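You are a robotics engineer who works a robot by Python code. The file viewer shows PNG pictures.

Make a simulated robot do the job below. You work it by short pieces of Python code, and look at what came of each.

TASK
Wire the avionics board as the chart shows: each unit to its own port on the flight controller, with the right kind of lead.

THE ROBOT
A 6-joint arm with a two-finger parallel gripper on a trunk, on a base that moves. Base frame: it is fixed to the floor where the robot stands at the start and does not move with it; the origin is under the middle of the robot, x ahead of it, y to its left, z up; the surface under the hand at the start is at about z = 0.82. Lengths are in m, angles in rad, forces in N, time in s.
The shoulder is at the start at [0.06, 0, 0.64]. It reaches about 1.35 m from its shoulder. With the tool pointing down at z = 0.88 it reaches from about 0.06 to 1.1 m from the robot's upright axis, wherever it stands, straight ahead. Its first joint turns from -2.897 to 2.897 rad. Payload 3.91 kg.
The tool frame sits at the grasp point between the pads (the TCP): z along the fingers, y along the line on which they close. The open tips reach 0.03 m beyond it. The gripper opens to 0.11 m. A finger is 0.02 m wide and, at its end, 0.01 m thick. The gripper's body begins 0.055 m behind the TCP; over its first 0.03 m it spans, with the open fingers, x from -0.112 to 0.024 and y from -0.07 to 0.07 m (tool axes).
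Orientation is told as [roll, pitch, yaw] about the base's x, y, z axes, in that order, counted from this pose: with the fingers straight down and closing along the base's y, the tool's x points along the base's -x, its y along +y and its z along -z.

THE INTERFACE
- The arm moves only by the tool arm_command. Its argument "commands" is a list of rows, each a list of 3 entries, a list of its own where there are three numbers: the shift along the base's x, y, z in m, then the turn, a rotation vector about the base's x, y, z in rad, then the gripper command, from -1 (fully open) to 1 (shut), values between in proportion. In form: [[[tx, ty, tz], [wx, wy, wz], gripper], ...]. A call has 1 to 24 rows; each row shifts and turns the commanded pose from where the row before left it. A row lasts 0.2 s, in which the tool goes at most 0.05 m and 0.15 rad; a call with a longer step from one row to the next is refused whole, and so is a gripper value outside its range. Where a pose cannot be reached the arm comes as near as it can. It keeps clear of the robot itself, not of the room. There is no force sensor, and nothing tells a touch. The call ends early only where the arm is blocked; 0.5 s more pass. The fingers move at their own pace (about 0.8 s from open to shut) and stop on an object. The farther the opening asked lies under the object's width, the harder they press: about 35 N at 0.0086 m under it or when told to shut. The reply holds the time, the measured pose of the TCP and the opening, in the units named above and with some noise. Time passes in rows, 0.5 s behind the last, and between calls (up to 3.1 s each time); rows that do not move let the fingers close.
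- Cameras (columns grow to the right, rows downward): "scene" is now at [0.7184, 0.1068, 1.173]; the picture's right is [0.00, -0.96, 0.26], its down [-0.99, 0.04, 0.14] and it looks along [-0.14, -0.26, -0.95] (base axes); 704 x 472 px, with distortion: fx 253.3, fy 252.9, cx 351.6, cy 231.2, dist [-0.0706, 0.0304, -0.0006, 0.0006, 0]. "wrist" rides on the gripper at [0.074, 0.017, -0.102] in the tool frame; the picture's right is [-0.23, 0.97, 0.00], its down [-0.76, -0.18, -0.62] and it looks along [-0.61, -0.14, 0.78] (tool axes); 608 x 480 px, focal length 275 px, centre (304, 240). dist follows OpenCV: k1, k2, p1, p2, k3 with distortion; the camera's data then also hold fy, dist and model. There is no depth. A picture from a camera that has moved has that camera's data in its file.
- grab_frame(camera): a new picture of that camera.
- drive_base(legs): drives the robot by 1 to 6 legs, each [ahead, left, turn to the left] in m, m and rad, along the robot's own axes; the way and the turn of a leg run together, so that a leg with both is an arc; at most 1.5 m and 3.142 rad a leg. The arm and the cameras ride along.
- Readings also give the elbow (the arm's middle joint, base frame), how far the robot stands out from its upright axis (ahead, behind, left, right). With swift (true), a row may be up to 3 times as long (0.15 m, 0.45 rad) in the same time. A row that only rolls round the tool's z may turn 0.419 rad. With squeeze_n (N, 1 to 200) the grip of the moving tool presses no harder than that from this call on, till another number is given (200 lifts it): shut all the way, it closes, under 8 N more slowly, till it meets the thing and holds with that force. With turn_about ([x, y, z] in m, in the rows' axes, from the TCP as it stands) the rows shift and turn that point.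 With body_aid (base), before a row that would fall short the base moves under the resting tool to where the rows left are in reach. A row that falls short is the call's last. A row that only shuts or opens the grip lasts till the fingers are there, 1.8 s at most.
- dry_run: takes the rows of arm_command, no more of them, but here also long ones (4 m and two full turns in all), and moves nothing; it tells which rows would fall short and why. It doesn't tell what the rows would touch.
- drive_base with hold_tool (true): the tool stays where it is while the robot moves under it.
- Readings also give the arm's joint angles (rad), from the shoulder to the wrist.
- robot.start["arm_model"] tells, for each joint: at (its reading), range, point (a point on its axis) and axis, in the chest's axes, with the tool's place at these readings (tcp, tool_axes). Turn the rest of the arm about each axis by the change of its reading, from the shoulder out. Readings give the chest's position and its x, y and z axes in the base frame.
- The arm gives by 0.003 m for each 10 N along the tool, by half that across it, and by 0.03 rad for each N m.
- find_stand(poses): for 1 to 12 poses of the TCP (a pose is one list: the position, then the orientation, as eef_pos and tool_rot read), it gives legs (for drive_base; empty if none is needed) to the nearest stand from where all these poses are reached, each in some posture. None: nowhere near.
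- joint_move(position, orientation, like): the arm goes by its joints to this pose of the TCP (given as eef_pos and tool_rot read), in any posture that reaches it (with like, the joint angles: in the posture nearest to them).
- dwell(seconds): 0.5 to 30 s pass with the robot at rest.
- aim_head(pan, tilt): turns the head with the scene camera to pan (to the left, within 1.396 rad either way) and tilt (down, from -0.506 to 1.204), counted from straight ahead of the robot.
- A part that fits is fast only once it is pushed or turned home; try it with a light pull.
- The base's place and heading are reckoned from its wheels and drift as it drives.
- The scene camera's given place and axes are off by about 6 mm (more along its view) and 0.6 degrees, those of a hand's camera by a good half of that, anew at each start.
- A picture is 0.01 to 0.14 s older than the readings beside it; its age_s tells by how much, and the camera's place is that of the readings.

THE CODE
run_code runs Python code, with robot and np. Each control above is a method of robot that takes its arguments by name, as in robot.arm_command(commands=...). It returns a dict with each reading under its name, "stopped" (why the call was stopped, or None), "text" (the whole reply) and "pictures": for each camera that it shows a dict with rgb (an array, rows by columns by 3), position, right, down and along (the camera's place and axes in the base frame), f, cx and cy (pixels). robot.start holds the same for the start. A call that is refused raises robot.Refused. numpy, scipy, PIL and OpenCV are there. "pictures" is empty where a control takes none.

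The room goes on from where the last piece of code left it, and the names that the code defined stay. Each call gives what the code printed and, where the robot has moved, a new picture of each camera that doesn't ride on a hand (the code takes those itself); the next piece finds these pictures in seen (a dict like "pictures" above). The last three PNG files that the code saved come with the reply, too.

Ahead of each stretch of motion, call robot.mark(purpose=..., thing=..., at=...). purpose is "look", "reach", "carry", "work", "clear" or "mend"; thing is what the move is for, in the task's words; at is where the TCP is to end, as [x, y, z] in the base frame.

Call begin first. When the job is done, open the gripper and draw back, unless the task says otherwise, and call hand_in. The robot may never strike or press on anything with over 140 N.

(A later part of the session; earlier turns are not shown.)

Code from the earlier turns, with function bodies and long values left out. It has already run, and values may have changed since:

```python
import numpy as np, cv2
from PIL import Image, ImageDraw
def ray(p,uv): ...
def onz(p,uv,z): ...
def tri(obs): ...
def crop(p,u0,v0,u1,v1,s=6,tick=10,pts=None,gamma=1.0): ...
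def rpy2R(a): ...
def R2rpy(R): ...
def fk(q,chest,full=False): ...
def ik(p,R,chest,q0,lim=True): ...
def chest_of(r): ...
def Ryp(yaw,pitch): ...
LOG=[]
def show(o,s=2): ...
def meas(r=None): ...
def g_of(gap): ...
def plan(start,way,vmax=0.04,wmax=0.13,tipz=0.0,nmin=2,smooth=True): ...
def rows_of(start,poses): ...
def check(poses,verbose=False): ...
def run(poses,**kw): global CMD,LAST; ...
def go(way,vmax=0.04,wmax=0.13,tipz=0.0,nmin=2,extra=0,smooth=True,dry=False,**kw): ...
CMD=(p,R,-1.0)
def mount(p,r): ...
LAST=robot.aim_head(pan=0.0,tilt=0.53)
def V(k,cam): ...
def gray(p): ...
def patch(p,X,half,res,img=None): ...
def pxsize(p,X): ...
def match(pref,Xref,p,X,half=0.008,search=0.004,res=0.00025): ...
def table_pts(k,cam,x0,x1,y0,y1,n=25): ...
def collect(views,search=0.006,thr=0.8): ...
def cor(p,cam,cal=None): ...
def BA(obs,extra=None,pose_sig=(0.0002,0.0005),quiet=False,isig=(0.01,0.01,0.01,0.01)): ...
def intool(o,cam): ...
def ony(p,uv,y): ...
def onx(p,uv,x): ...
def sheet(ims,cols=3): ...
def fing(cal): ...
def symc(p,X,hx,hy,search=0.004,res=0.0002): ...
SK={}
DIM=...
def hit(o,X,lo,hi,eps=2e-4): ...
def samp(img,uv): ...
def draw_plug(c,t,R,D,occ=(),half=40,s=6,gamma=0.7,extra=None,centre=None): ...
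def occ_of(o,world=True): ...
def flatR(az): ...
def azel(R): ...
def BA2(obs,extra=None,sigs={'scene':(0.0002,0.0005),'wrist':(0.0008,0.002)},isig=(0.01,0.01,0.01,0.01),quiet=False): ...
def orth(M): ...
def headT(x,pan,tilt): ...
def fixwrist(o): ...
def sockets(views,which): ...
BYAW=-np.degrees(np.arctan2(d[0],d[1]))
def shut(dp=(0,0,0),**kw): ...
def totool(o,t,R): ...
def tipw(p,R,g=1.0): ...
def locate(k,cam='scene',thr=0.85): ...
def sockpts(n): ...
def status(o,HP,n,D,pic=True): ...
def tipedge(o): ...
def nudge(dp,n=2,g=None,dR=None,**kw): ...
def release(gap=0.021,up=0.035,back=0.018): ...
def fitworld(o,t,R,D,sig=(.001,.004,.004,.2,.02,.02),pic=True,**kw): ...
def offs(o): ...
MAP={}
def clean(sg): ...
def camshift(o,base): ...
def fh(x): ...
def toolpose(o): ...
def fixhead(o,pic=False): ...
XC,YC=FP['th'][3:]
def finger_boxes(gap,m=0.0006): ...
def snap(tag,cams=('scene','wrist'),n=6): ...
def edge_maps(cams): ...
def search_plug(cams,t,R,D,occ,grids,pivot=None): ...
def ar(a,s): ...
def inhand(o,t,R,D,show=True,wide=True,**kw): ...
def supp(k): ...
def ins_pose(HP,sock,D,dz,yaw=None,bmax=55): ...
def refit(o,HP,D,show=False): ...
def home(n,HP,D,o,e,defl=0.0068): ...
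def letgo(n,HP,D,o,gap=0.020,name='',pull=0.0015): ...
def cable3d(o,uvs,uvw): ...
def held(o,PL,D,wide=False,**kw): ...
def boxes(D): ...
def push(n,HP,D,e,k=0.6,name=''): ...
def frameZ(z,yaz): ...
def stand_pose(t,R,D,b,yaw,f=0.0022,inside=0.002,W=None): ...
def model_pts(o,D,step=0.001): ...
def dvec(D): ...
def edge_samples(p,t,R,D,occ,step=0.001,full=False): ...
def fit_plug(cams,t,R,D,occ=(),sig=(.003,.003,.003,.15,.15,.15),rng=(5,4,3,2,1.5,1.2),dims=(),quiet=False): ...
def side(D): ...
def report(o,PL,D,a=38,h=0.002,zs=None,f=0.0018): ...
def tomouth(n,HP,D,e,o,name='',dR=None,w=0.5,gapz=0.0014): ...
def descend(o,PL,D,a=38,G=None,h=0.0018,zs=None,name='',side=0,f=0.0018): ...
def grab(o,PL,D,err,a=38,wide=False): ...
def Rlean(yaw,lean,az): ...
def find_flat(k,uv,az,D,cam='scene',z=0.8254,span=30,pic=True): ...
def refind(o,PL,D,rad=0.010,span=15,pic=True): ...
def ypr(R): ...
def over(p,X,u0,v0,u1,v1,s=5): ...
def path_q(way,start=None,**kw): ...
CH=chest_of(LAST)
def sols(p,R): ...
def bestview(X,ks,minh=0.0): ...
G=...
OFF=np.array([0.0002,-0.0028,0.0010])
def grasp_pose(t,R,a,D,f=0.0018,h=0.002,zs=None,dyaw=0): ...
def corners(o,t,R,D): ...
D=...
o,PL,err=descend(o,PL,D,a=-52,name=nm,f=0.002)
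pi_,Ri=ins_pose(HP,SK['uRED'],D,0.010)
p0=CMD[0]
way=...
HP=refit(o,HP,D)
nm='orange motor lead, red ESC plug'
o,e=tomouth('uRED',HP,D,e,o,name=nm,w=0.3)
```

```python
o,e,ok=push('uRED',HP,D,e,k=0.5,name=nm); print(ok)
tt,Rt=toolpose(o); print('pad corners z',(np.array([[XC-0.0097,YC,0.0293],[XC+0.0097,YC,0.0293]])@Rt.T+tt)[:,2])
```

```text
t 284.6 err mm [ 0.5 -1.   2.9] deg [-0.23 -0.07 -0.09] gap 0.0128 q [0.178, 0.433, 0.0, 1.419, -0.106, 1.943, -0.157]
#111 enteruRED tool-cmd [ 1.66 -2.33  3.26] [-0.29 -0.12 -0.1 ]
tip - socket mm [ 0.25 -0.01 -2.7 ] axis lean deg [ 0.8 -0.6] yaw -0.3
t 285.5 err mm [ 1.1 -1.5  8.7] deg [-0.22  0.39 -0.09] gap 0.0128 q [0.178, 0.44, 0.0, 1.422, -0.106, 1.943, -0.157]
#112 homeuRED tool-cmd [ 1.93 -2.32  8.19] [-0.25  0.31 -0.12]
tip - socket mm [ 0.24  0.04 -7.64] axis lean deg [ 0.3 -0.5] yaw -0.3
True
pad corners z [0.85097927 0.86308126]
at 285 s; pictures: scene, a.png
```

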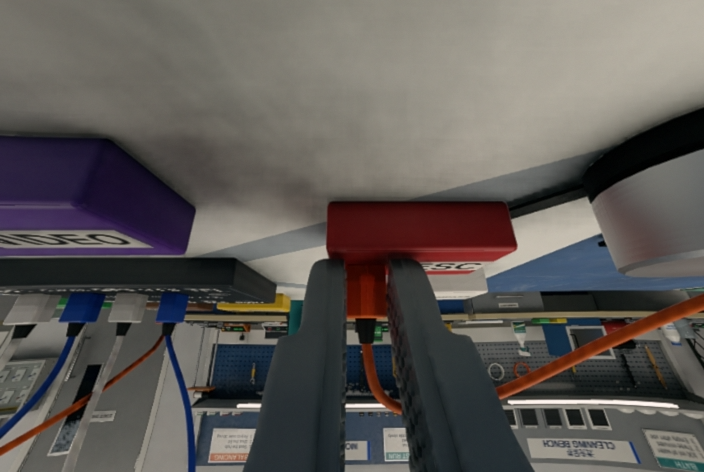

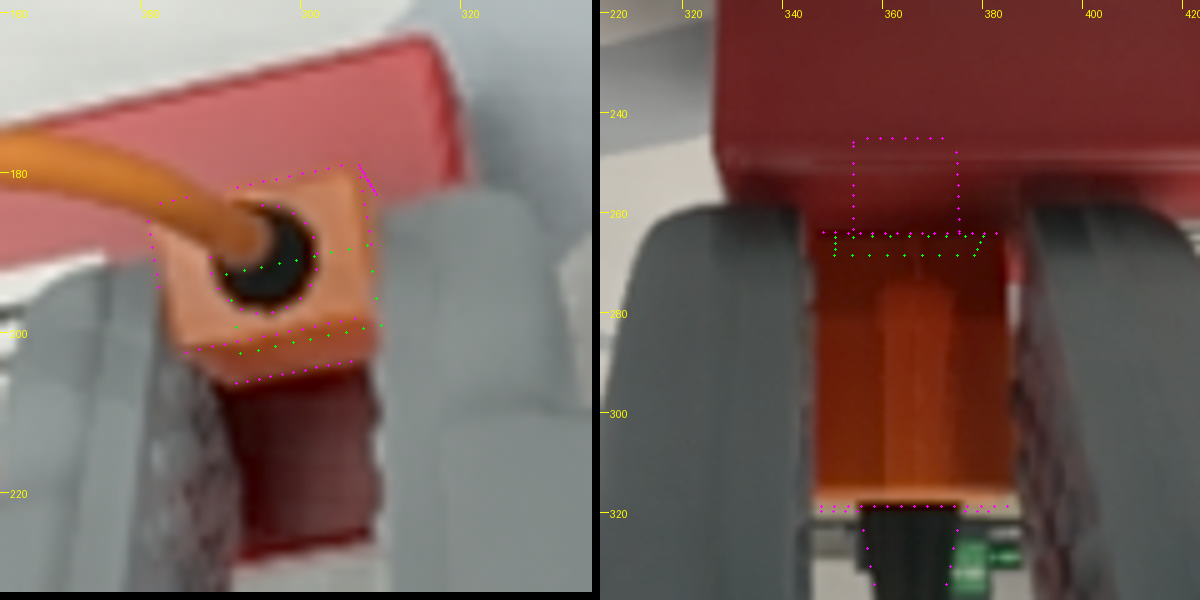

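```python
out=letgo('uRED',HP,D,o,gap=0.021,name=nm)
if out is not None:
    p0=CMD[0]+CMD[1][:,2]*0.03; nm='orange motor lead, M1 plug'
    robot.mark(purpose='reach',thing=nm,at=[0.745,-0.57,0.85])
    go([tipw(p0+[0.028,0,0.028],Ryp(0,32),g_of(0.021)),tipw([0.665,-0.40,0.95],Ryp(30,14),G),tipw([0.715,-0.50,0.945],Ryp(85,20),G),tipw([0.745,-0.565,0.895],Ryp(118,30),G)],tipz=0.03,extra=1)
    o=snap('hoverBb'); show(o,1)
```

```text
t 286.1 err mm [ 0.9 -1.4  0.1] deg [-0.27  0.1  -0.17] gap 0.0128 q [0.178, 0.436, 0.0, 1.424, -0.106, 1.937, -0.155]
#113 pulluRED tool-cmd [ 1.78 -2.27 -0.32] [-0.3   0.03 -0.07]
tip - socket mm [ 0.27  0.04 -7.57] axis lean deg [ 0.6 -0.6] yaw -0.2
t 286.8 err mm [-0.9 -0.5  0.2] deg [-0.32 -0.13 -0.02] gap 0.0206 q [0.178, 0.433, 0.0, 1.428, -0.106, 1.934, -0.157]
rows 20 margin [2.54 1.62 1.14 2.44 0.07 0.79] maxstep [0.02 0.01 0.05 0.04 0.1  0.13] end [ 0.32  0.4   0.    1.38 -0.42  1.01 -2.21]
t 291.0 err mm [-3.3 -1.1  1.2] deg [ 0.43  0.   -0.14] gap 0.0241 q [0.33, 0.389, 0.0, 1.386, -0.41, 1.011, -2.222]
#114 hoverBb tool-cmd [-0.81 -1.8   1.32] [ 0.5   0.04 -0.13]
at 291 s; pictures: scene, s.png, w.png
```

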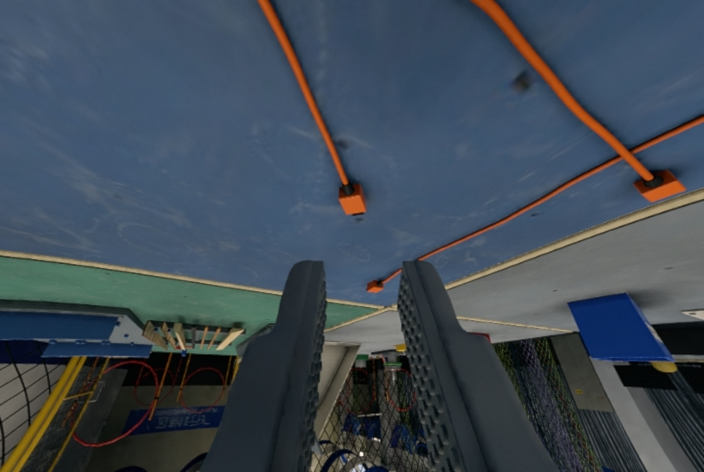

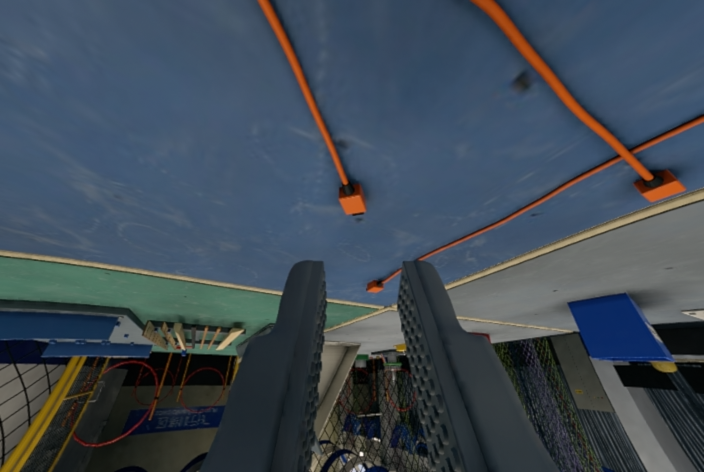

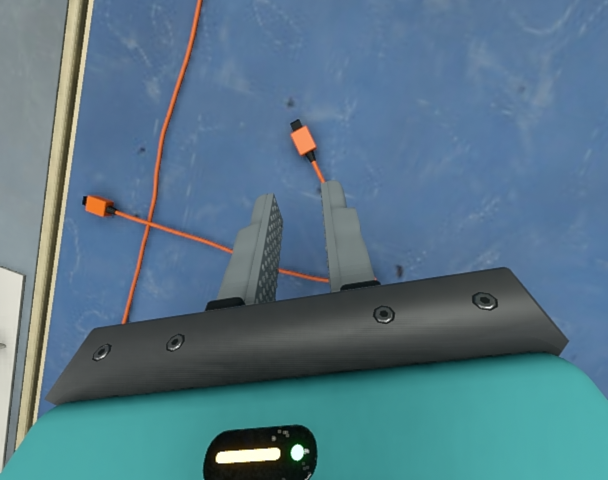

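```python
c=onz(V(114,'wrist'),[(303,140)],0.830)[0]; c[2]=0.8253; print(c)
PL=refind(o,(c+flatR(-50)[:,2]*0.009,flatR(-50)),D,rad=0.004,span=18); PL=(PL[0],flatR(azel(PL[1])[0]))
Image.open('a.png').save('b.png')
pg,Rg=grasp_pose(*PL,38,D,f=0.0022,h=0.0018); pc=pg-np.array([0.0003,-0.002,0.001])
robot.mark(purpose='reach',thing=nm,at=[float(v) for v in pg])
go([(pc+[0,0,0.03],Rg,G),(pc+[0,0,0.012],Rg,G),(pc,Rg,G)],vmax=0.02,tipz=0.025)
o=snap('down'); PL,err=report(o,PL,D,38,0.0018,None,0.0022)
```

```text
[ 0.76284333 -0.60801351  0.8253    ]
fit n [134, 133] rms 0.29 move [-0.3  0.4 -0.1] [-0.5 -0.2  0.3] sd [0.13 0.06 0.09] [0.3 0.5 0.5] 
plug [ 769.1 -614.6  825. ] [-47.5  -0.2  -0.3]
rows 6 margin [2.48 1.65 1.04 2.39 1.   0.58] maxstep [0.02 0.01 0.05 0.02 0.11 0.07] end [ 0.38  0.41  0.    1.52 -0.47  0.65 -2.39]
t 292.6 err mm [-0.2 -2.8 -0.7] deg [0.31 0.1  0.02] gap 0.0242 q [0.384, 0.407, 0.0, 1.524, -0.456, 0.648, -2.402]
#115 down tool-cmd [ 1.6  -3.5  -0.16] [ 0.3   0.1  -0.04]
fit n [135, 91] rms 0.32 move [ 0.4  0.  -0.1] [ 0.1 -0.3 -0.5] sd [0.05 0.06 0.05] [0.2 0.2 0.4] 
plug [ 769.  -614.6  825.5] [-47.4  -0.3   0.5]
c1: s 2.3 depth 9.4 side 0.2 | c2 behind front 0.3 | z of c1 821.0
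off [ 1.4 -1.5 -1.2] yaw off -0.2
at 293 s; pictures: scene, b.png, a.png
```

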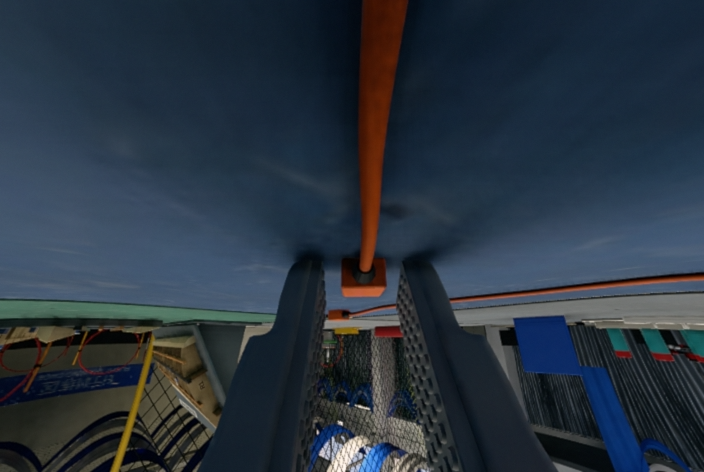

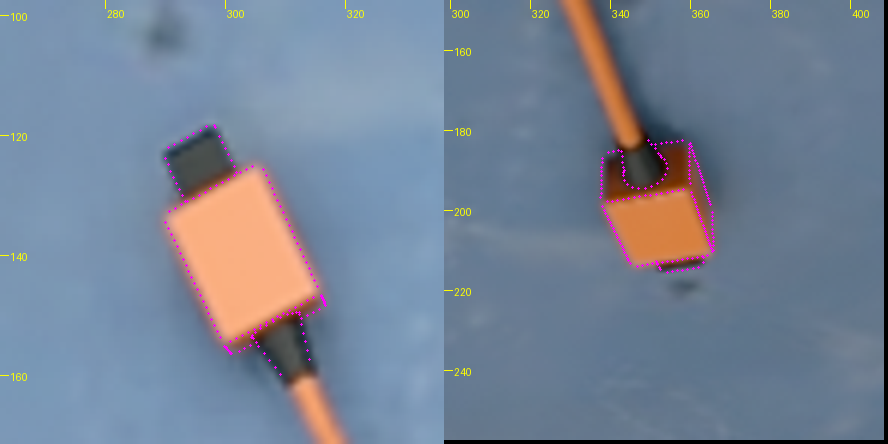

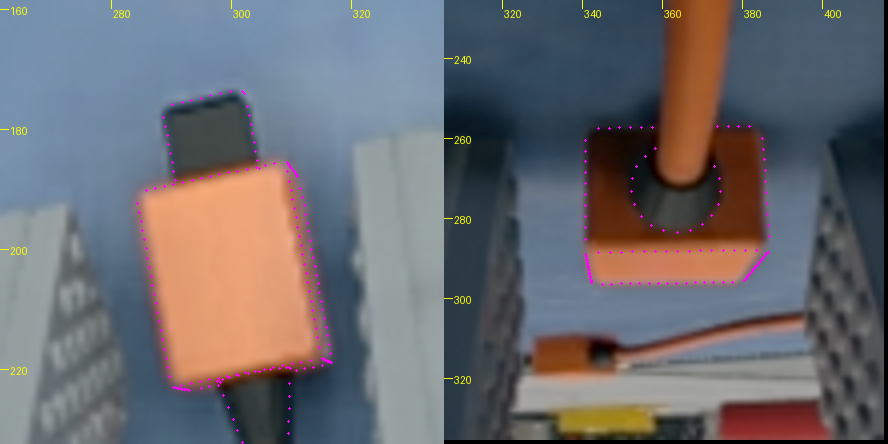

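```python
o,HP=grab(o,PL,D,err*[1.25,1.25,0.8])
```

```text
t 294.0 err mm [ 0.3 -1.3 -0.3] deg [ 0.28  0.14 -0.02] gap 0.0131 q [0.382, 0.403, 0.0, 1.527, -0.456, 0.651, -2.4]
#116 shut tool-cmd [ 1.54 -2.78  0.22] [ 0.33  0.16 -0.04]
expected angle 52.1 [ 7.   0.  37.8]
fit n [58, 41] rms 0.25 move [ 0.2  0.5 -0.1] [-0.5 -0.  -0.4] sd [0.05 0.07 0.06] [0.2 0.2 0.5] 
in hand [ 6.58  0.48 36.16] angle 50.1 side tilt 0.5 twist -0.4 tip [12.64  0.54 41.23]
c1: s 1.1 depth 9.9 side 0.0 | c2 behind front 1.9 | z of c1 822.1
at 294 s; pictures: scene, a.png
```

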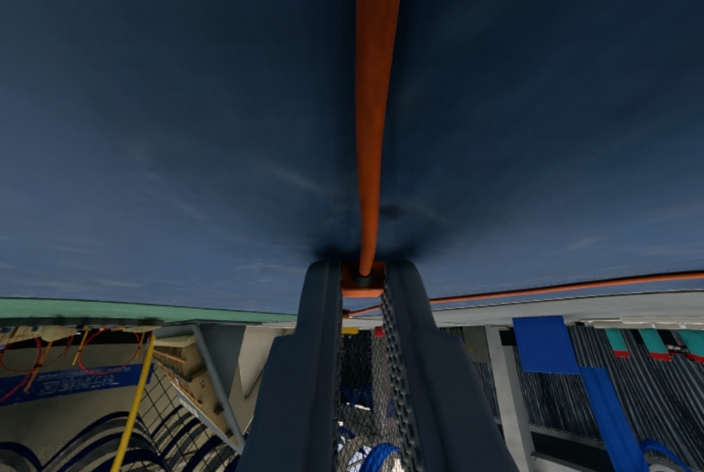

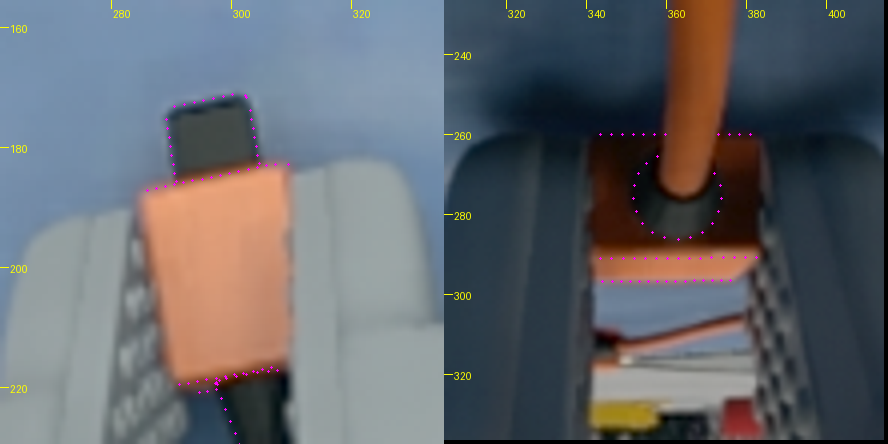

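```python
pi_,Ri=ins_pose(HP,SK['M1'],D,0.013); p0=CMD[0]
way=[(p0+[-0.003,0.003,0.028],CMD[1],1.0),tipw([0.70,-0.535,0.99],Ryp(108,12)),tipw([0.595,-0.42,1.105],Ryp(60,-12)),tipw([0.545,-0.28,1.125],Ryp(15,-30)),tipw([0.49,-0.165,1.06],Ryp(-4,-42)),tipw([0.462,-0.137,0.95],Ryp(BYAW,-49)),(pi_-OFF,Ri,1.0)]
robot.mark(purpose='carry',thing=nm,at=[float(v) for v in ins_pose(HP,SK['M1'],D,0)[0]])
go(way,tipz=0.03,vmax=0.03,extra=1)
o=snap('hoverM1'); HP=refit(o,HP,D); e=status(o,HP,'M1',D); Image.fromarray(o['wrist']['rgb']).save('w.png')
```

```text
rows 34 margin [2.48 1.12 0.26 2.31 0.32 0.59] maxstep [0.07 0.05 0.07 0.12 0.15 0.18] end [-0.19 -0.29  0.    2.3  -0.55  0.31  0.67]
t 302.5 err mm [ 0.4 -2.5  0.5] deg [ 0.26  0.04 -0.36] gap 0.0131 q [-0.171, -0.298, 0.0, 2.304, -0.511, 0.309, 0.625]
#117 hoverM1 tool-cmd [ 1.73 -4.06  0.23] [ 0.37 -0.01 -0.29]
fit n [45, 45] rms 0.3 move [ 0.7  0.  -0.4] [0. 3. 0.] sd [0.07 0.07 0.08] [0.2 0.3 0.4] 
in hand [ 6.74  0.51 35.43] angle 53.0 tip [13.05  0.57 40.18]
tip - socket mm [ 0.47 -1.08 12.6 ] axis lean deg [-3.   0.8] yaw 0.1
at 303 s; pictures: scene, a.png, w.png
```

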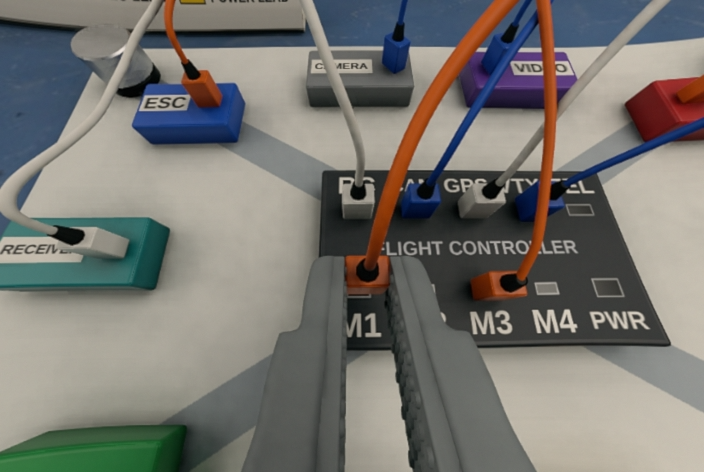

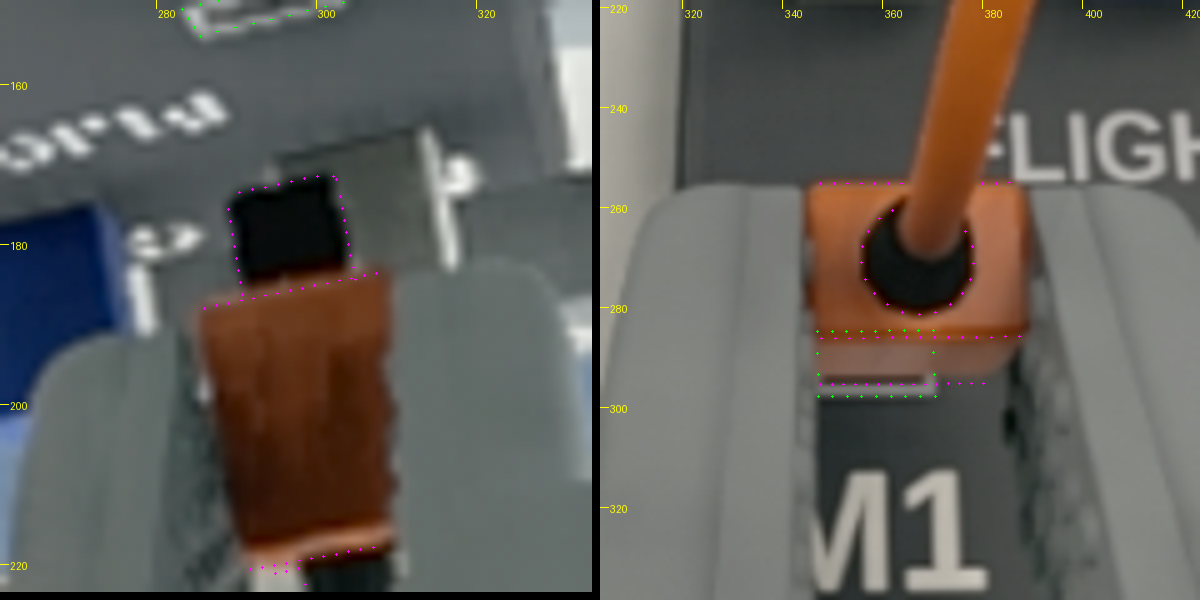

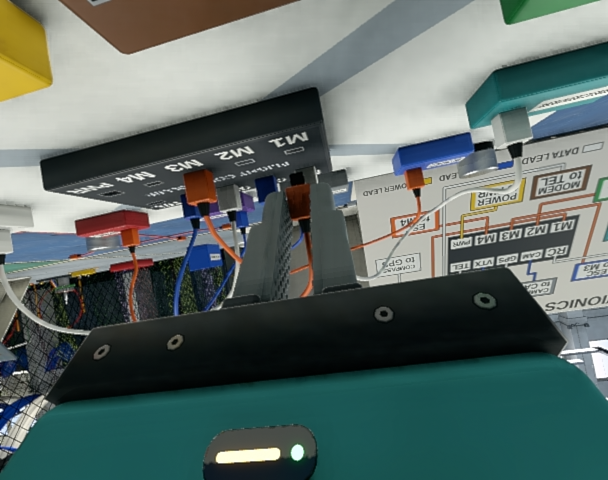

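```python
def tomouth2(n,HP,D,e,o,name='',w=0.3,lean=-0.8):
    "also sets the plug upright"
    tt,Rt=toolpose(o); R=Rt@HP[1]; r=Rt@(HP[0]+HP[1][:,2]*D['nl'])
    ly=np.degrees(R[0,2])-lean; lx=np.degrees(R[1,2]); yw=np.degrees(np.arctan(-R[0,1]/R[1,1]))-BYAW
    dR=np.radians([-lx if abs(lx)>0.7 else 0,ly if abs(ly)>0.9 else 0,-yw if abs(yw)>0.7 else 0]); print('dR',np.degrees(dR).round(1))
    return tomouth(n,HP,D,e+np.cross(dR,r),o,name=name,w=w,dR=dR if np.abs(dR).max()>0 else None)
o,e=tomouth2('M1',HP,D,e,o,name=nm)
ok=False
if abs(e[:2]).max()<0.0011 and e[2]>0.0003: o,e,ok=push('M1',HP,D,e,k=0.8,name=nm)
print(ok)
```

```text
dR [-0.8 -2.2  0. ]
t 303.9 err mm [0.6 0.1 0.2] deg [ 0.12 -0.14 -0.37] gap 0.0131 q [-0.188, -0.295, 0.0, 2.337, -0.75, 0.265, 0.859]
#118 mouthM1 tool-cmd [ 0.6  -2.26  0.55] [ 0.17 -0.11 -0.39]
tip - socket mm [-0.63  1.25  1.55] axis lean deg [-0.7 -0.2] yaw -0.0
False
at 304 s; pictures: scene, a.png
```

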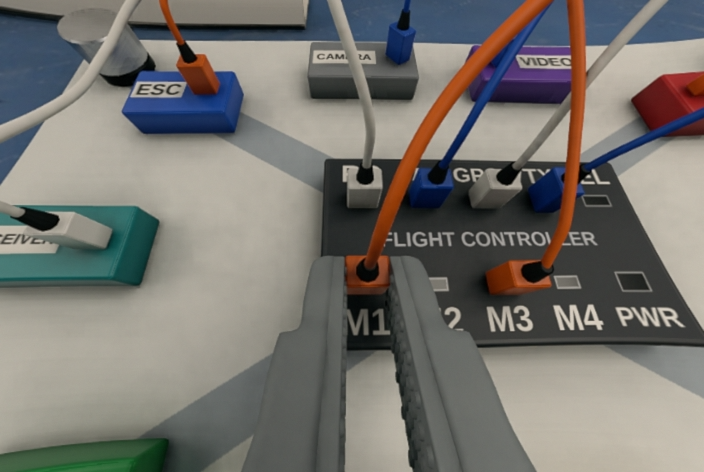

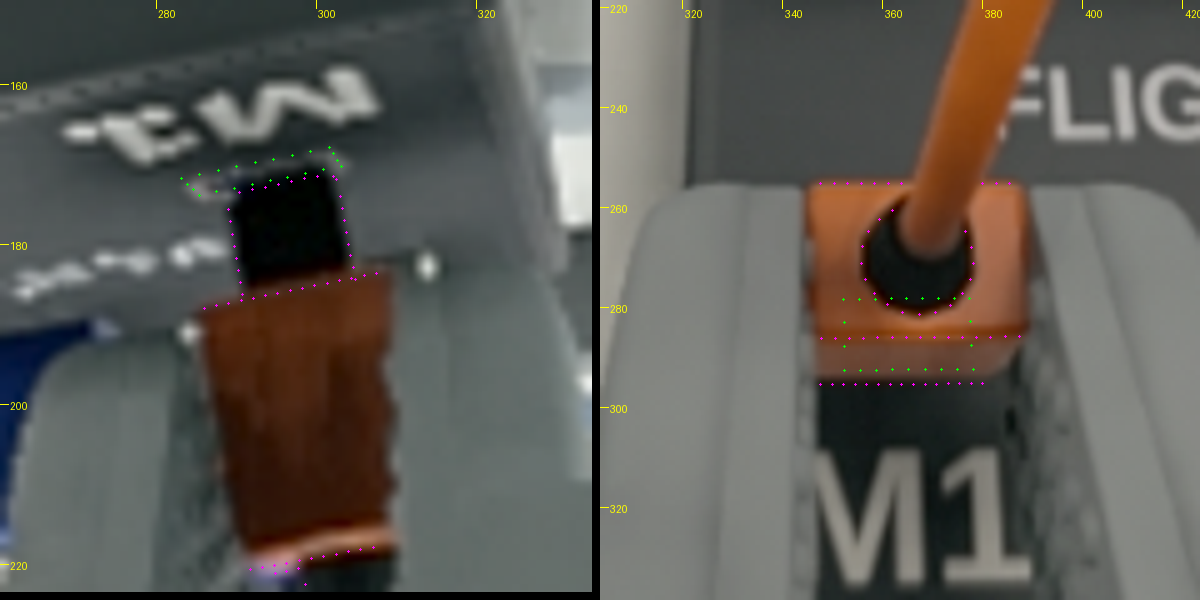

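```python
o,e,ok=push('M1',HP,D,np.array([-0.0003,e[1],e[2]]),k=0.9,name=nm); print(ok)
```

```text
t 305.2 err mm [-1.3 -0.7  2.5] deg [ 0.16 -0.6  -0.26] gap 0.0131 q [-0.185, -0.293, 0.0, 2.347, -0.792, 0.25, 0.899]
#119 enterM1 tool-cmd [ 0.19 -2.44  3.14] [ 0.18 -0.59 -0.26]
tip - socket mm [-0.48 -0.   -3.01] axis lean deg [-0.2 -0.2] yaw 0.1
t 306.1 err mm [-1.3  0.1  7.9] deg [ 0.26 -1.06 -0.36] gap 0.0131 q [-0.185, -0.29, 0.0, 2.36, -0.869, 0.232, 0.979]
#120 homeM1 tool-cmd [-0.02 -2.5   7.91] [ 0.3  -1.17 -0.31]
tip - socket mm [-0.34 -0.   -7.84] axis lean deg [ 0.4 -0.1] yaw 0.0
True
at 306 s; pictures: scene, a.png
```

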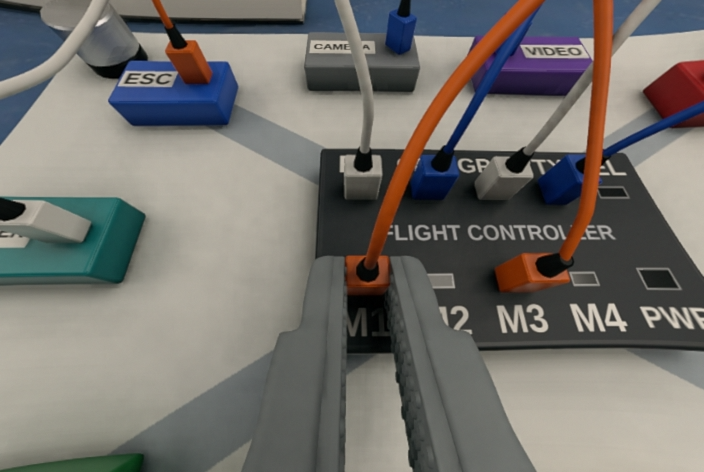

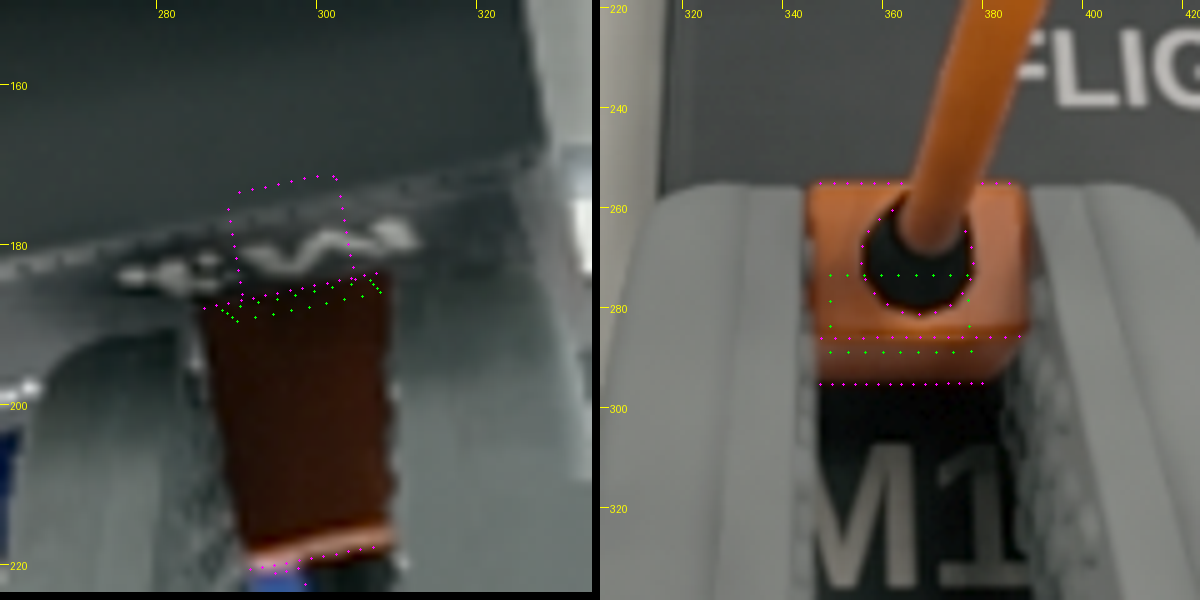

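```python
q0=np.array(LAST['joint angles'])
for n,az in (('Cleft',89.5),('Cright',-85.3),('Dnear',175),('Dfar',2.4)):
    t=MAP[n][0].copy(); t[2]=0.8254
    for a in (38,35):
        pg,Rg=grasp_pose(t,flatR(az),a,D); print(n,a,sols(pg,Rg),sols(pg+[0,0,0.04],Rg)[:1])
# W3
W3=find_flat(107,(461,17),-88,DIM['data']); print(W3[0])
W3b=find_flat(106,(437,78),-88,DIM['data'])
p=V(106,'scene'); print(onz(p,[(430,62),(420,45),(410,22),(400,3)],0.8225), onz(p,[(133,116),(387,89),(369,27)],0.822))
for a,yaw in ((38,None),(30,None),(20,None),(0.1,None),(-20,None)):
    pg,Rg=grasp_pose(W3b[0],W3b[1],a,DIM['data']); s=sols(pg,Rg); print(a,s[:1])
print(fk(q0,CH,True))
```

```text
Cleft 38 [[0.32, 0.84, 0.0, 0.8, -2.51, -1.7, -1.85], [0.32, 0.84, 0.0, 0.8, 0.63, 1.7, 1.29]] [[0.32, 0.85, 0.0, 0.71, -2.5, -1.76, -1.8]]
Cleft 35 [[0.31, 0.83, 0.0, 0.8, -2.56, -1.69, -1.84], [0.31, 0.83, 0.0, 0.8, 0.59, 1.69, 1.3]] [[0.31, 0.84, 0.0, 0.71, -2.55, -1.75, -1.8]]
Cright 38 [[0.4, 0.86, 0.0, 0.75, -0.62, 1.25, -1.93], [0.4, 0.86, 0.0, 0.75, 2.53, -1.25, 1.21]] [[0.4, 0.87, 0.0, 0.66, -0.6, 1.32, -1.98]]
Cright 35 [[0.41, 0.88, 0.0, 0.71, -0.56, 1.28, -1.97], [0.41, 0.88, 0.0, 0.71, 2.58, -1.28, 1.17]] [[0.41, 0.89, 0.0, 0.61, -0.55, 1.36, -2.02]]
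Dnear 38 [[0.38, 0.46, 0.0, 1.45, -0.18, 1.87, -0.28]] [[0.38, 0.45, 0.0, 1.4, -0.19, 1.94, -0.29]]
Dnear 35 [[0.38, 0.44, 0.0, 1.46, -0.17, 1.82, -0.28]] [[0.38, 0.43, 0.0, 1.41, -0.17, 1.89, -0.29]]
Dfar 38 [[0.35, 0.61, 0.0, 1.2, -2.79, -0.73, -0.57], [0.35, 0.61, 0.0, 1.2, 0.35, 0.73, 2.57]] [[0.35, 0.6, 0.0, 1.14, -2.82, -0.8, -0.54]]
Dfar 35 [[0.34, 0.63, 0.0, 1.16, -2.84, -0.8, -0.53], [0.34, 0.63, 0.0, 1.16, 0.3, 0.8, 2.61]] [[0.34, 0.62, 0.0, 1.1, -2.86, -0.86, -0.5]]
fit n [115] rms 0.36 move [-0.6 -0.3 -1.5] [-3.5  0.8  0.5] sd [0.26 0.31 0.45] [0.5 0.3 0.4] 
found [ 933.9 -107.8  824.8] [-91.5   0.7  -0.5] 0.72
[ 0.93393048 -0.10782217  0.82480724]
fit n [116] rms 0.29 move [-0.3  0.1 -0.5] [-3.6  0.6  0.3] sd [0.28 0.23 0.36] [0.5 0.4 0.5] 
found [ 933.7 -108.4  825.1] [-91.6   0.6  -0.3] 0.74
[[ 0.93691172 -0.0759407   0.8225    ]
 [ 0.93501108 -0.05287933  0.8225    ]
 [ 0.93534149 -0.01865764  0.8225    ]
 [ 0.9338948   0.01315403  0.8225    ]] [[ 0.7055625  -0.09704128  0.822     ]
 [ 0.8948374  -0.10181615  0.822     ]
 [ 0.89700576 -0.01998996  0.822     ]]
38 [[-0.23, 0.97, 0.0, 0.56, -0.65, 1.77, -1.39]]
30 [[-0.21, 0.95, 0.0, 0.56, -0.52, 1.75, -1.39]]
20 [[-0.17, 0.92, 0.0, 0.58, -0.34, 1.71, -1.4]]
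0.1 [[-0.1, 0.88, 0.0, 0.65, -0.0, 1.62, -1.44]]
-20 [[-0.17, 0.92, 0.0, 0.58, -0.34, 1.71, 1.74]]
(array([ 0.44466974, -0.13802729,  0.87917712]), array([[-0.59469373,  0.022933  ,  0.80367221],
       [ 0.00803887,  0.99973804, -0.02257849],
       [-0.80393885, -0.00697167, -0.59469215]]), [array([-0.08954788, -0.20520994,  0.4903014 ]), array([-0.08979838, -0.20531442,  0.6403018 ]), array([-0.14011149, -0.21504936,  0.81059243]), array([-0.21381981, -0.22943462,  1.22134884]), array([-0.04113578, -0.19583646,  1.17846304]), array([ 0.27989701, -0.13343598,  1.0010643 ]), array([ 0.3361522 , -0.13492489,  0.95942934])])
at 306 s; pictures: b.png
```

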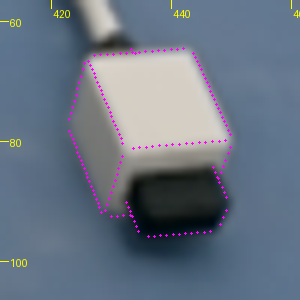

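```python
out=letgo('M1',HP,D,o,gap=0.020,name=nm)
if out is not None:
    c=onz(V(114,'scene'),[(374.5,285)],0.828)[0]; print('C right seen at',c)
    PL=(MAP['Cright'][0].copy(),flatR(-85.3)); PL[0][2]=0.8253
    pg,Rg=grasp_pose(*PL,38,D); nm='orange motor lead for the green ESC'
    robot.mark(purpose='reach',thing=nm,at=[float(v) for v in pg])
    go([out,tipw([0.405,-0.20,0.95],Ryp(0,-47),G),tipw([0.405,-0.43,1.0],Ryp(5,-33),G),tipw([0.62,-0.63,1.0],Ryp(48,-2),G),tipw([0.83,-0.735,0.92],Ryp(88,30),G),(pg+[0,0,0.04]-OFF,Rg,G)],tipz=0.03,vmax=0.045,extra=1)
    o=snap('hoverC'); PL=refind(o,PL,D,rad=0.012); Image.fromarray(o['wrist']['rgb']).save('w.png')
```

```text
t 306.8 err mm [ 0.7 -0.1 -0.4] deg [ 0.05  0.14 -0.46] gap 0.0131 q [-0.187, -0.288, 0.0, 2.349, -0.785, 0.253, 0.894]
#121 pullM1 tool-cmd [ 0.65 -2.33  0.06] [ 0.09  0.04 -0.38]
tip - socket mm [-0.4   0.02 -7.79] axis lean deg [-0.9 -0.3] yaw -0.0
t 307.5 err mm [ 0.2 -1.   0.9] deg [ 0.05 -0.14 -0.4 ] gap 0.0197 q [-0.187, -0.288, 0.0, 2.349, -0.798, 0.251, 0.906]
C right seen at [ 0.86419728 -0.73843371  0.828     ]
rows 27 margin [2.23 1.01 0.22 2.06 0.37 1.01] maxstep [0.13 0.1  0.14 0.26 0.12 0.29] end [ 0.4   0.87  0.    0.67 -0.6   1.31 -1.98]
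t 314.2 err mm [-0.3 -1.4  2.2] deg [ 0.43 -0.19 -0.1 ] gap 0.0239 q [0.405, 0.846, 0.0, 0.693, -0.593, 1.302, -1.976]
#122 hoverC tool-cmd [ 0.89 -2.57  1.02] [ 0.49 -0.19 -0.03]
fit n [91, 110] rms 0.31 move [-0.2 -0.1  0.2] [ 0.8 -0.3  0.7] sd [0.08 0.07 0.08] [0.2 0.3 0.6] 
plug [ 871.1 -756.7  825.1] [-87.5  -0.3  -0.7]
at 314 s; pictures: scene, a.png, w.png
```

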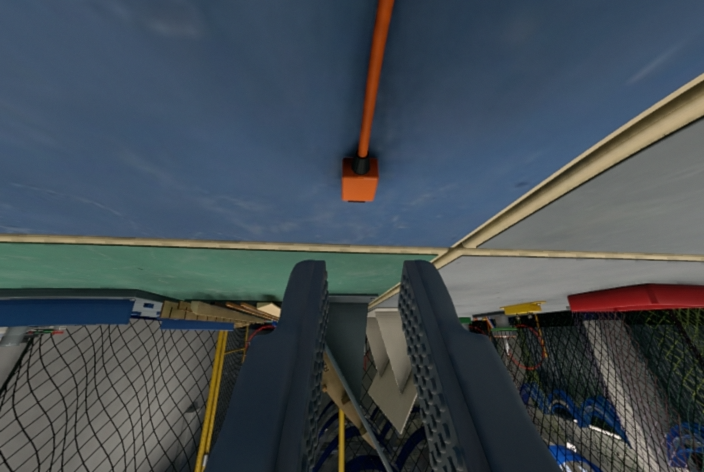

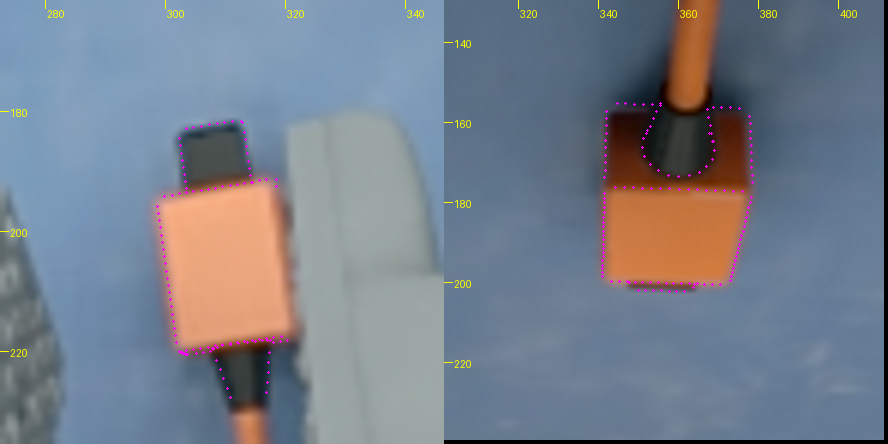

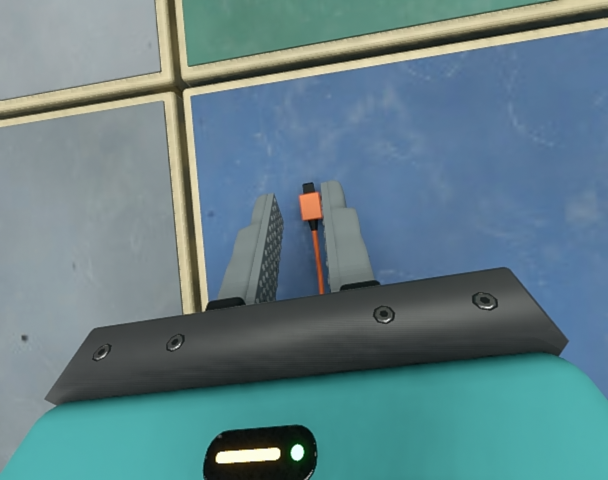

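```python
PL=(PL[0]+[0,0,0.0002],flatR(azel(PL[1])[0]))
o,PL,err=descend(o,PL,D,a=38,name=nm,f=0.0022)
if np.abs(err).max()<0.003: o,HP=grab(o,PL,D,err)
```

```text
rows 4 margin [2.46 1.2  0.66 2.24 0.71 1.03] maxstep [0.   0.01 0.02 0.02 0.01 0.03] end [ 0.4   0.86  0.    0.76 -0.63  1.27 -1.89]
t 315.5 err mm [ 0.3 -1.2  0.1] deg [ 0.14 -0.22 -0.13] gap 0.0239 q [0.403, 0.85, 0.0, 0.763, -0.621, 1.267, -1.892]
#123 down tool-cmd [ 0.52 -1.87  0.73] [ 0.13 -0.12 -0.22]
fit n [98, 74] rms 0.34 move [ 1.8 -0.2  0.2] [-0.4  5.2  0.2] sd [0.06 0.07 0.07] [0.3 0.3 0.4] 
plug [ 871.3 -756.9  827.1] [-87.9   5.2  -0.3]
c1: s -1.1 depth 8.3 side 0.5 | c2 behind front 2.7 | z of c1 821.9
off [-0.3  1.  -0.3] yaw off 0.1
t 316.1 err mm [0.  0.2 0.6] deg [ 0.07 -0.04 -0.1 ] gap 0.0126 q [0.403, 0.852, 0.0, 0.757, -0.62, 1.271, -1.895]
#124 shut tool-cmd [ 0.47 -1.95  0.93] [ 0.21 -0.06 -0.21]
expected angle 57.4 [ 7.5  0.  36.2]
fit n [58, 41] rms 0.29 move [-0.1  0.4 -0.3] [ 0.2 -1.9 -0.2] sd [0.06 0.08 0.06] [0.3 0.3 0.5] 
in hand [ 6.67  0.37 37.52] angle 51.5 side tilt -0.2 twist -0.2 tip [12.86  0.34 42.43]
c1: s 0.1 depth 8.5 side -0.1 | c2 behind front 2.6 | z of c1 822.1
at 316 s; pictures: scene, a.png
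```

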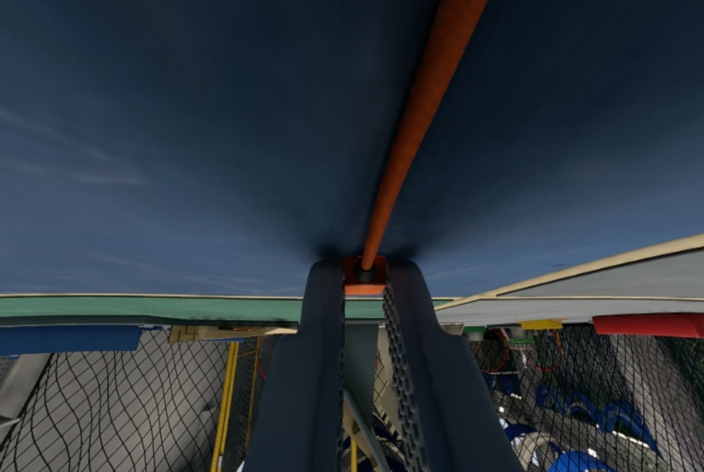

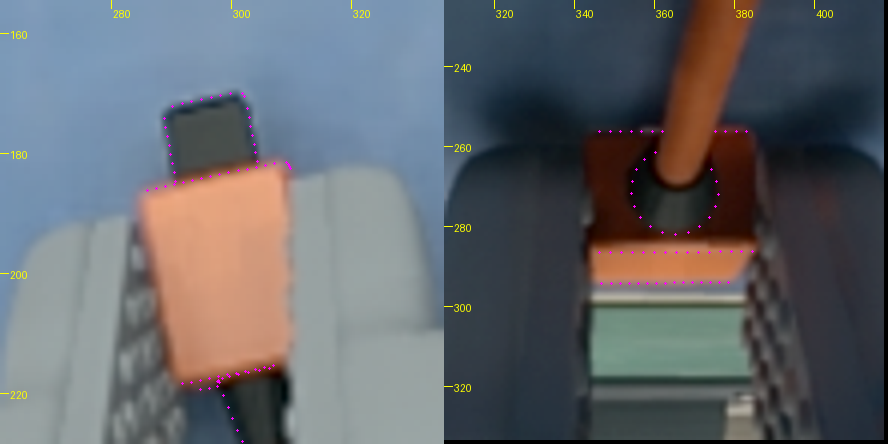

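```python
p0=CMD[0]
way=[(p0+[0,0.003,0.026],CMD[1],1.0),tipw([0.86,-0.695,0.94],Ryp(82,20)),tipw([0.83,-0.56,1.07],Ryp(52,-8)),tipw([0.755,-0.45,1.21],Ryp(22,-28)),tipw([0.52,-0.41,1.325],Ryp(4,-33)),tipw([0.355,-0.15,1.32],Ryp(0,-33)),tipw([0.345,0.29,1.215],Ryp(0,-30))]
robot.mark(purpose='carry',thing=nm,at=[float(v) for v in ins_pose(HP,SK['uGREEN'],D,0)[0]])
go(way,tipz=0.03,vmax=0.04,extra=1)
o=snap('hangC',n=1)
sheet([crop(V(len(LOG)-1,'scene'),290,140,410,250,s=6),crop(V(len(LOG)-1,'wrist'),230,0,380,110,s=5)],2).save('a.png')
```

```text
IK miss 0.014238903163820427 [ 0.8621879  -0.688004    0.96274289]
IK miss 0.02382606176645527 [ 0.85783925 -0.66994432  0.98969369]
IK miss 0.02930425484611354 [ 0.85309616 -0.64894692  1.01386793]
IK miss 0.03197496139113969 [ 0.84772974 -0.626131    1.03646383]
IK miss 0.032283878853530755 [ 0.84143904 -0.60260135  1.05864991]
IK miss 0.030818034810838 [ 0.83392704 -0.57946354  1.08159847]
IK miss 0.026647675148940585 [ 0.82463879 -0.55726797  1.10657765]
IK miss 0.01690430079294662 [ 0.81209354 -0.53283486  1.13445913]
IK miss 0.0067832553759592466 [ 0.79753786 -0.50893421  1.16235478]
rows 43 margin [ 1.86  0.97 -1.11  1.98 -0.77  1.01] maxstep [0.13 0.11 0.3  0.2  0.24 0.17] end [-1.01  1.09  0.   -0.94 -0.83  2.52  0.22]
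NOT MOVED
#125 hangC tool-cmd [ 0.47 -1.95  0.93] [ 0.21 -0.06 -0.21]
at 316 s; pictures: a.png
```

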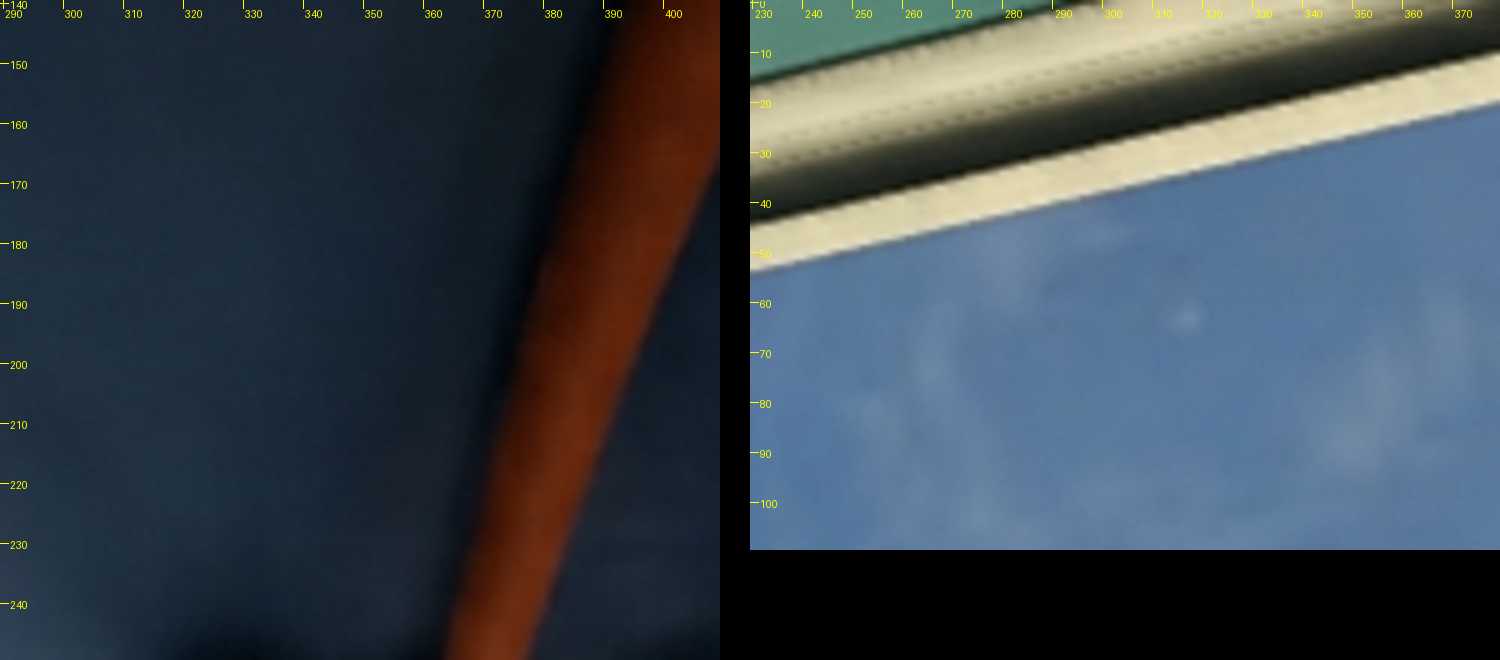

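```python
way=[(p0+[-0.003,0.004,0.022],CMD[1],1.0),tipw([0.825,-0.675,0.925],Ryp(82,24)),tipw([0.765,-0.545,1.06],Ryp(52,-8)),tipw([0.70,-0.445,1.21],Ryp(22,-28)),tipw([0.51,-0.40,1.325],Ryp(4,-33)),tipw([0.355,-0.15,1.32],Ryp(0,-33)),tipw([0.345,0.29,1.215],Ryp(0,-30))]
c0=LAST['clock']; go(way,tipz=0.03,vmax=0.04,extra=1)
if LAST['clock']!=c0:
    o=snap('hangC',n=1)
    sheet([crop(V(len(LOG)-1,'scene'),290,140,410,250,s=6),crop(V(len(LOG)-1,'wrist'),230,0,380,110,s=5)],2).save('a.png')
```

```text
rows 42 margin [1.86 1.14 0.51 2.24 0.16 1.08] maxstep [0.13 0.07 0.07 0.1  0.1  0.12] end [-1.01  0.04  0.    1.26 -0.44  1.54  0.96]
t 326.3 err mm [-1.2 -0.9  1.6] deg [ 0.15  0.09 -0.09] gap 0.0126 q [-0.998, 0.033, 0.0, 1.265, -0.436, 1.541, 0.955]
#126 hangC tool-cmd [ 0.04 -2.49  1.26] [ 0.12 -0.05 -0.18]
at 327 s; pictures: scene, a.png
```

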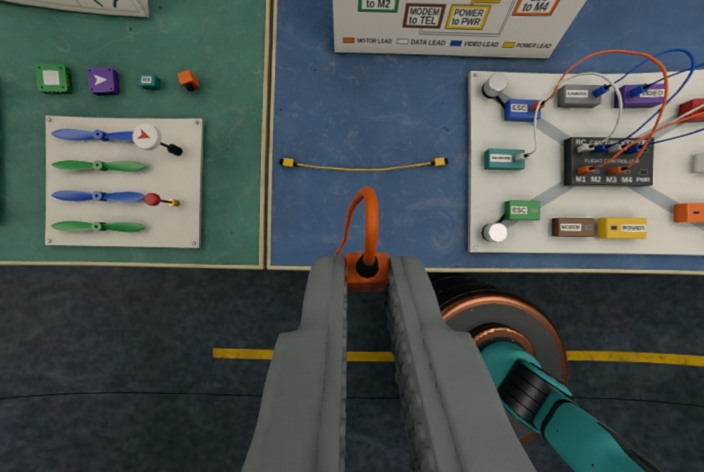

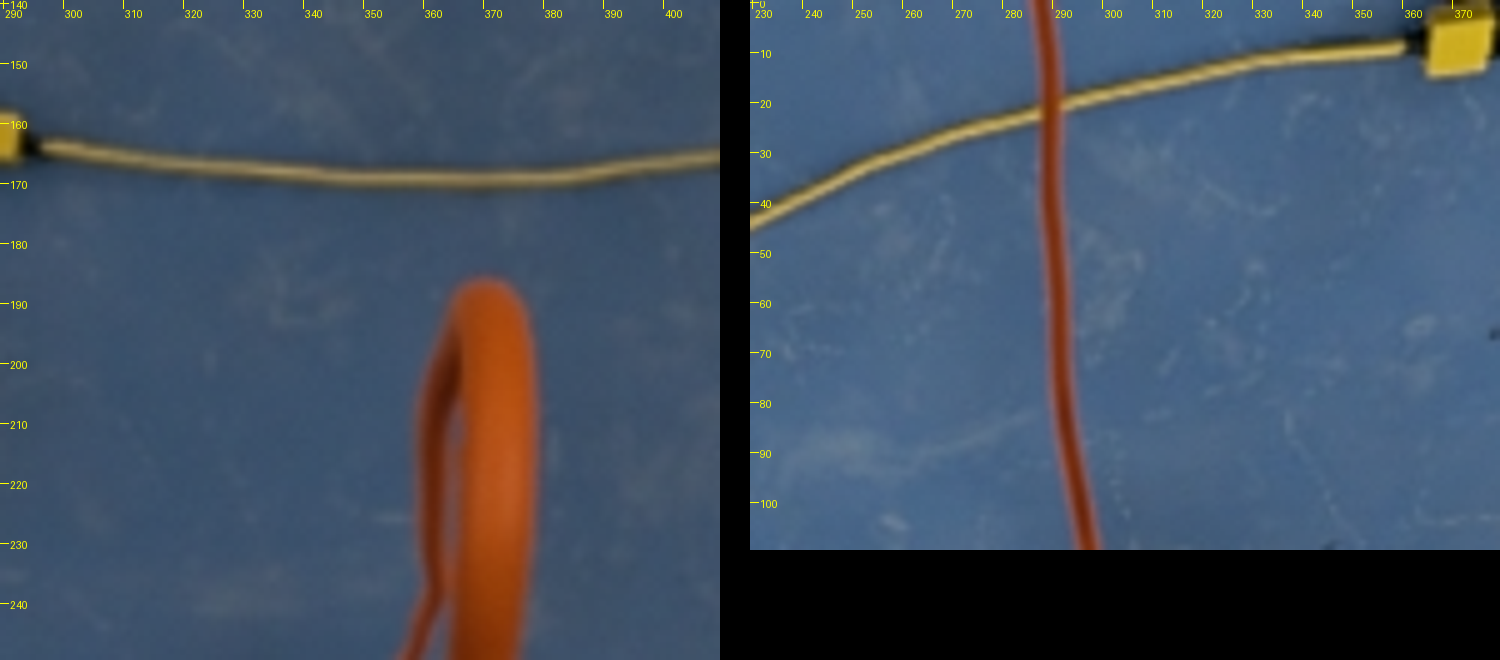

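```python
o=snap('hangC2',n=1)
sheet([crop(V(len(LOG)-1,'scene'),300,160,420,270,s=7),crop(V(len(LOG)-1,'wrist'),230,0,380,110,s=5)],2).save('a.png')
```

```text
#127 hangC2 tool-cmd [ 0.13 -2.5   1.27] [ 0.1  -0.04 -0.19]
at 330 s; pictures: a.png
```

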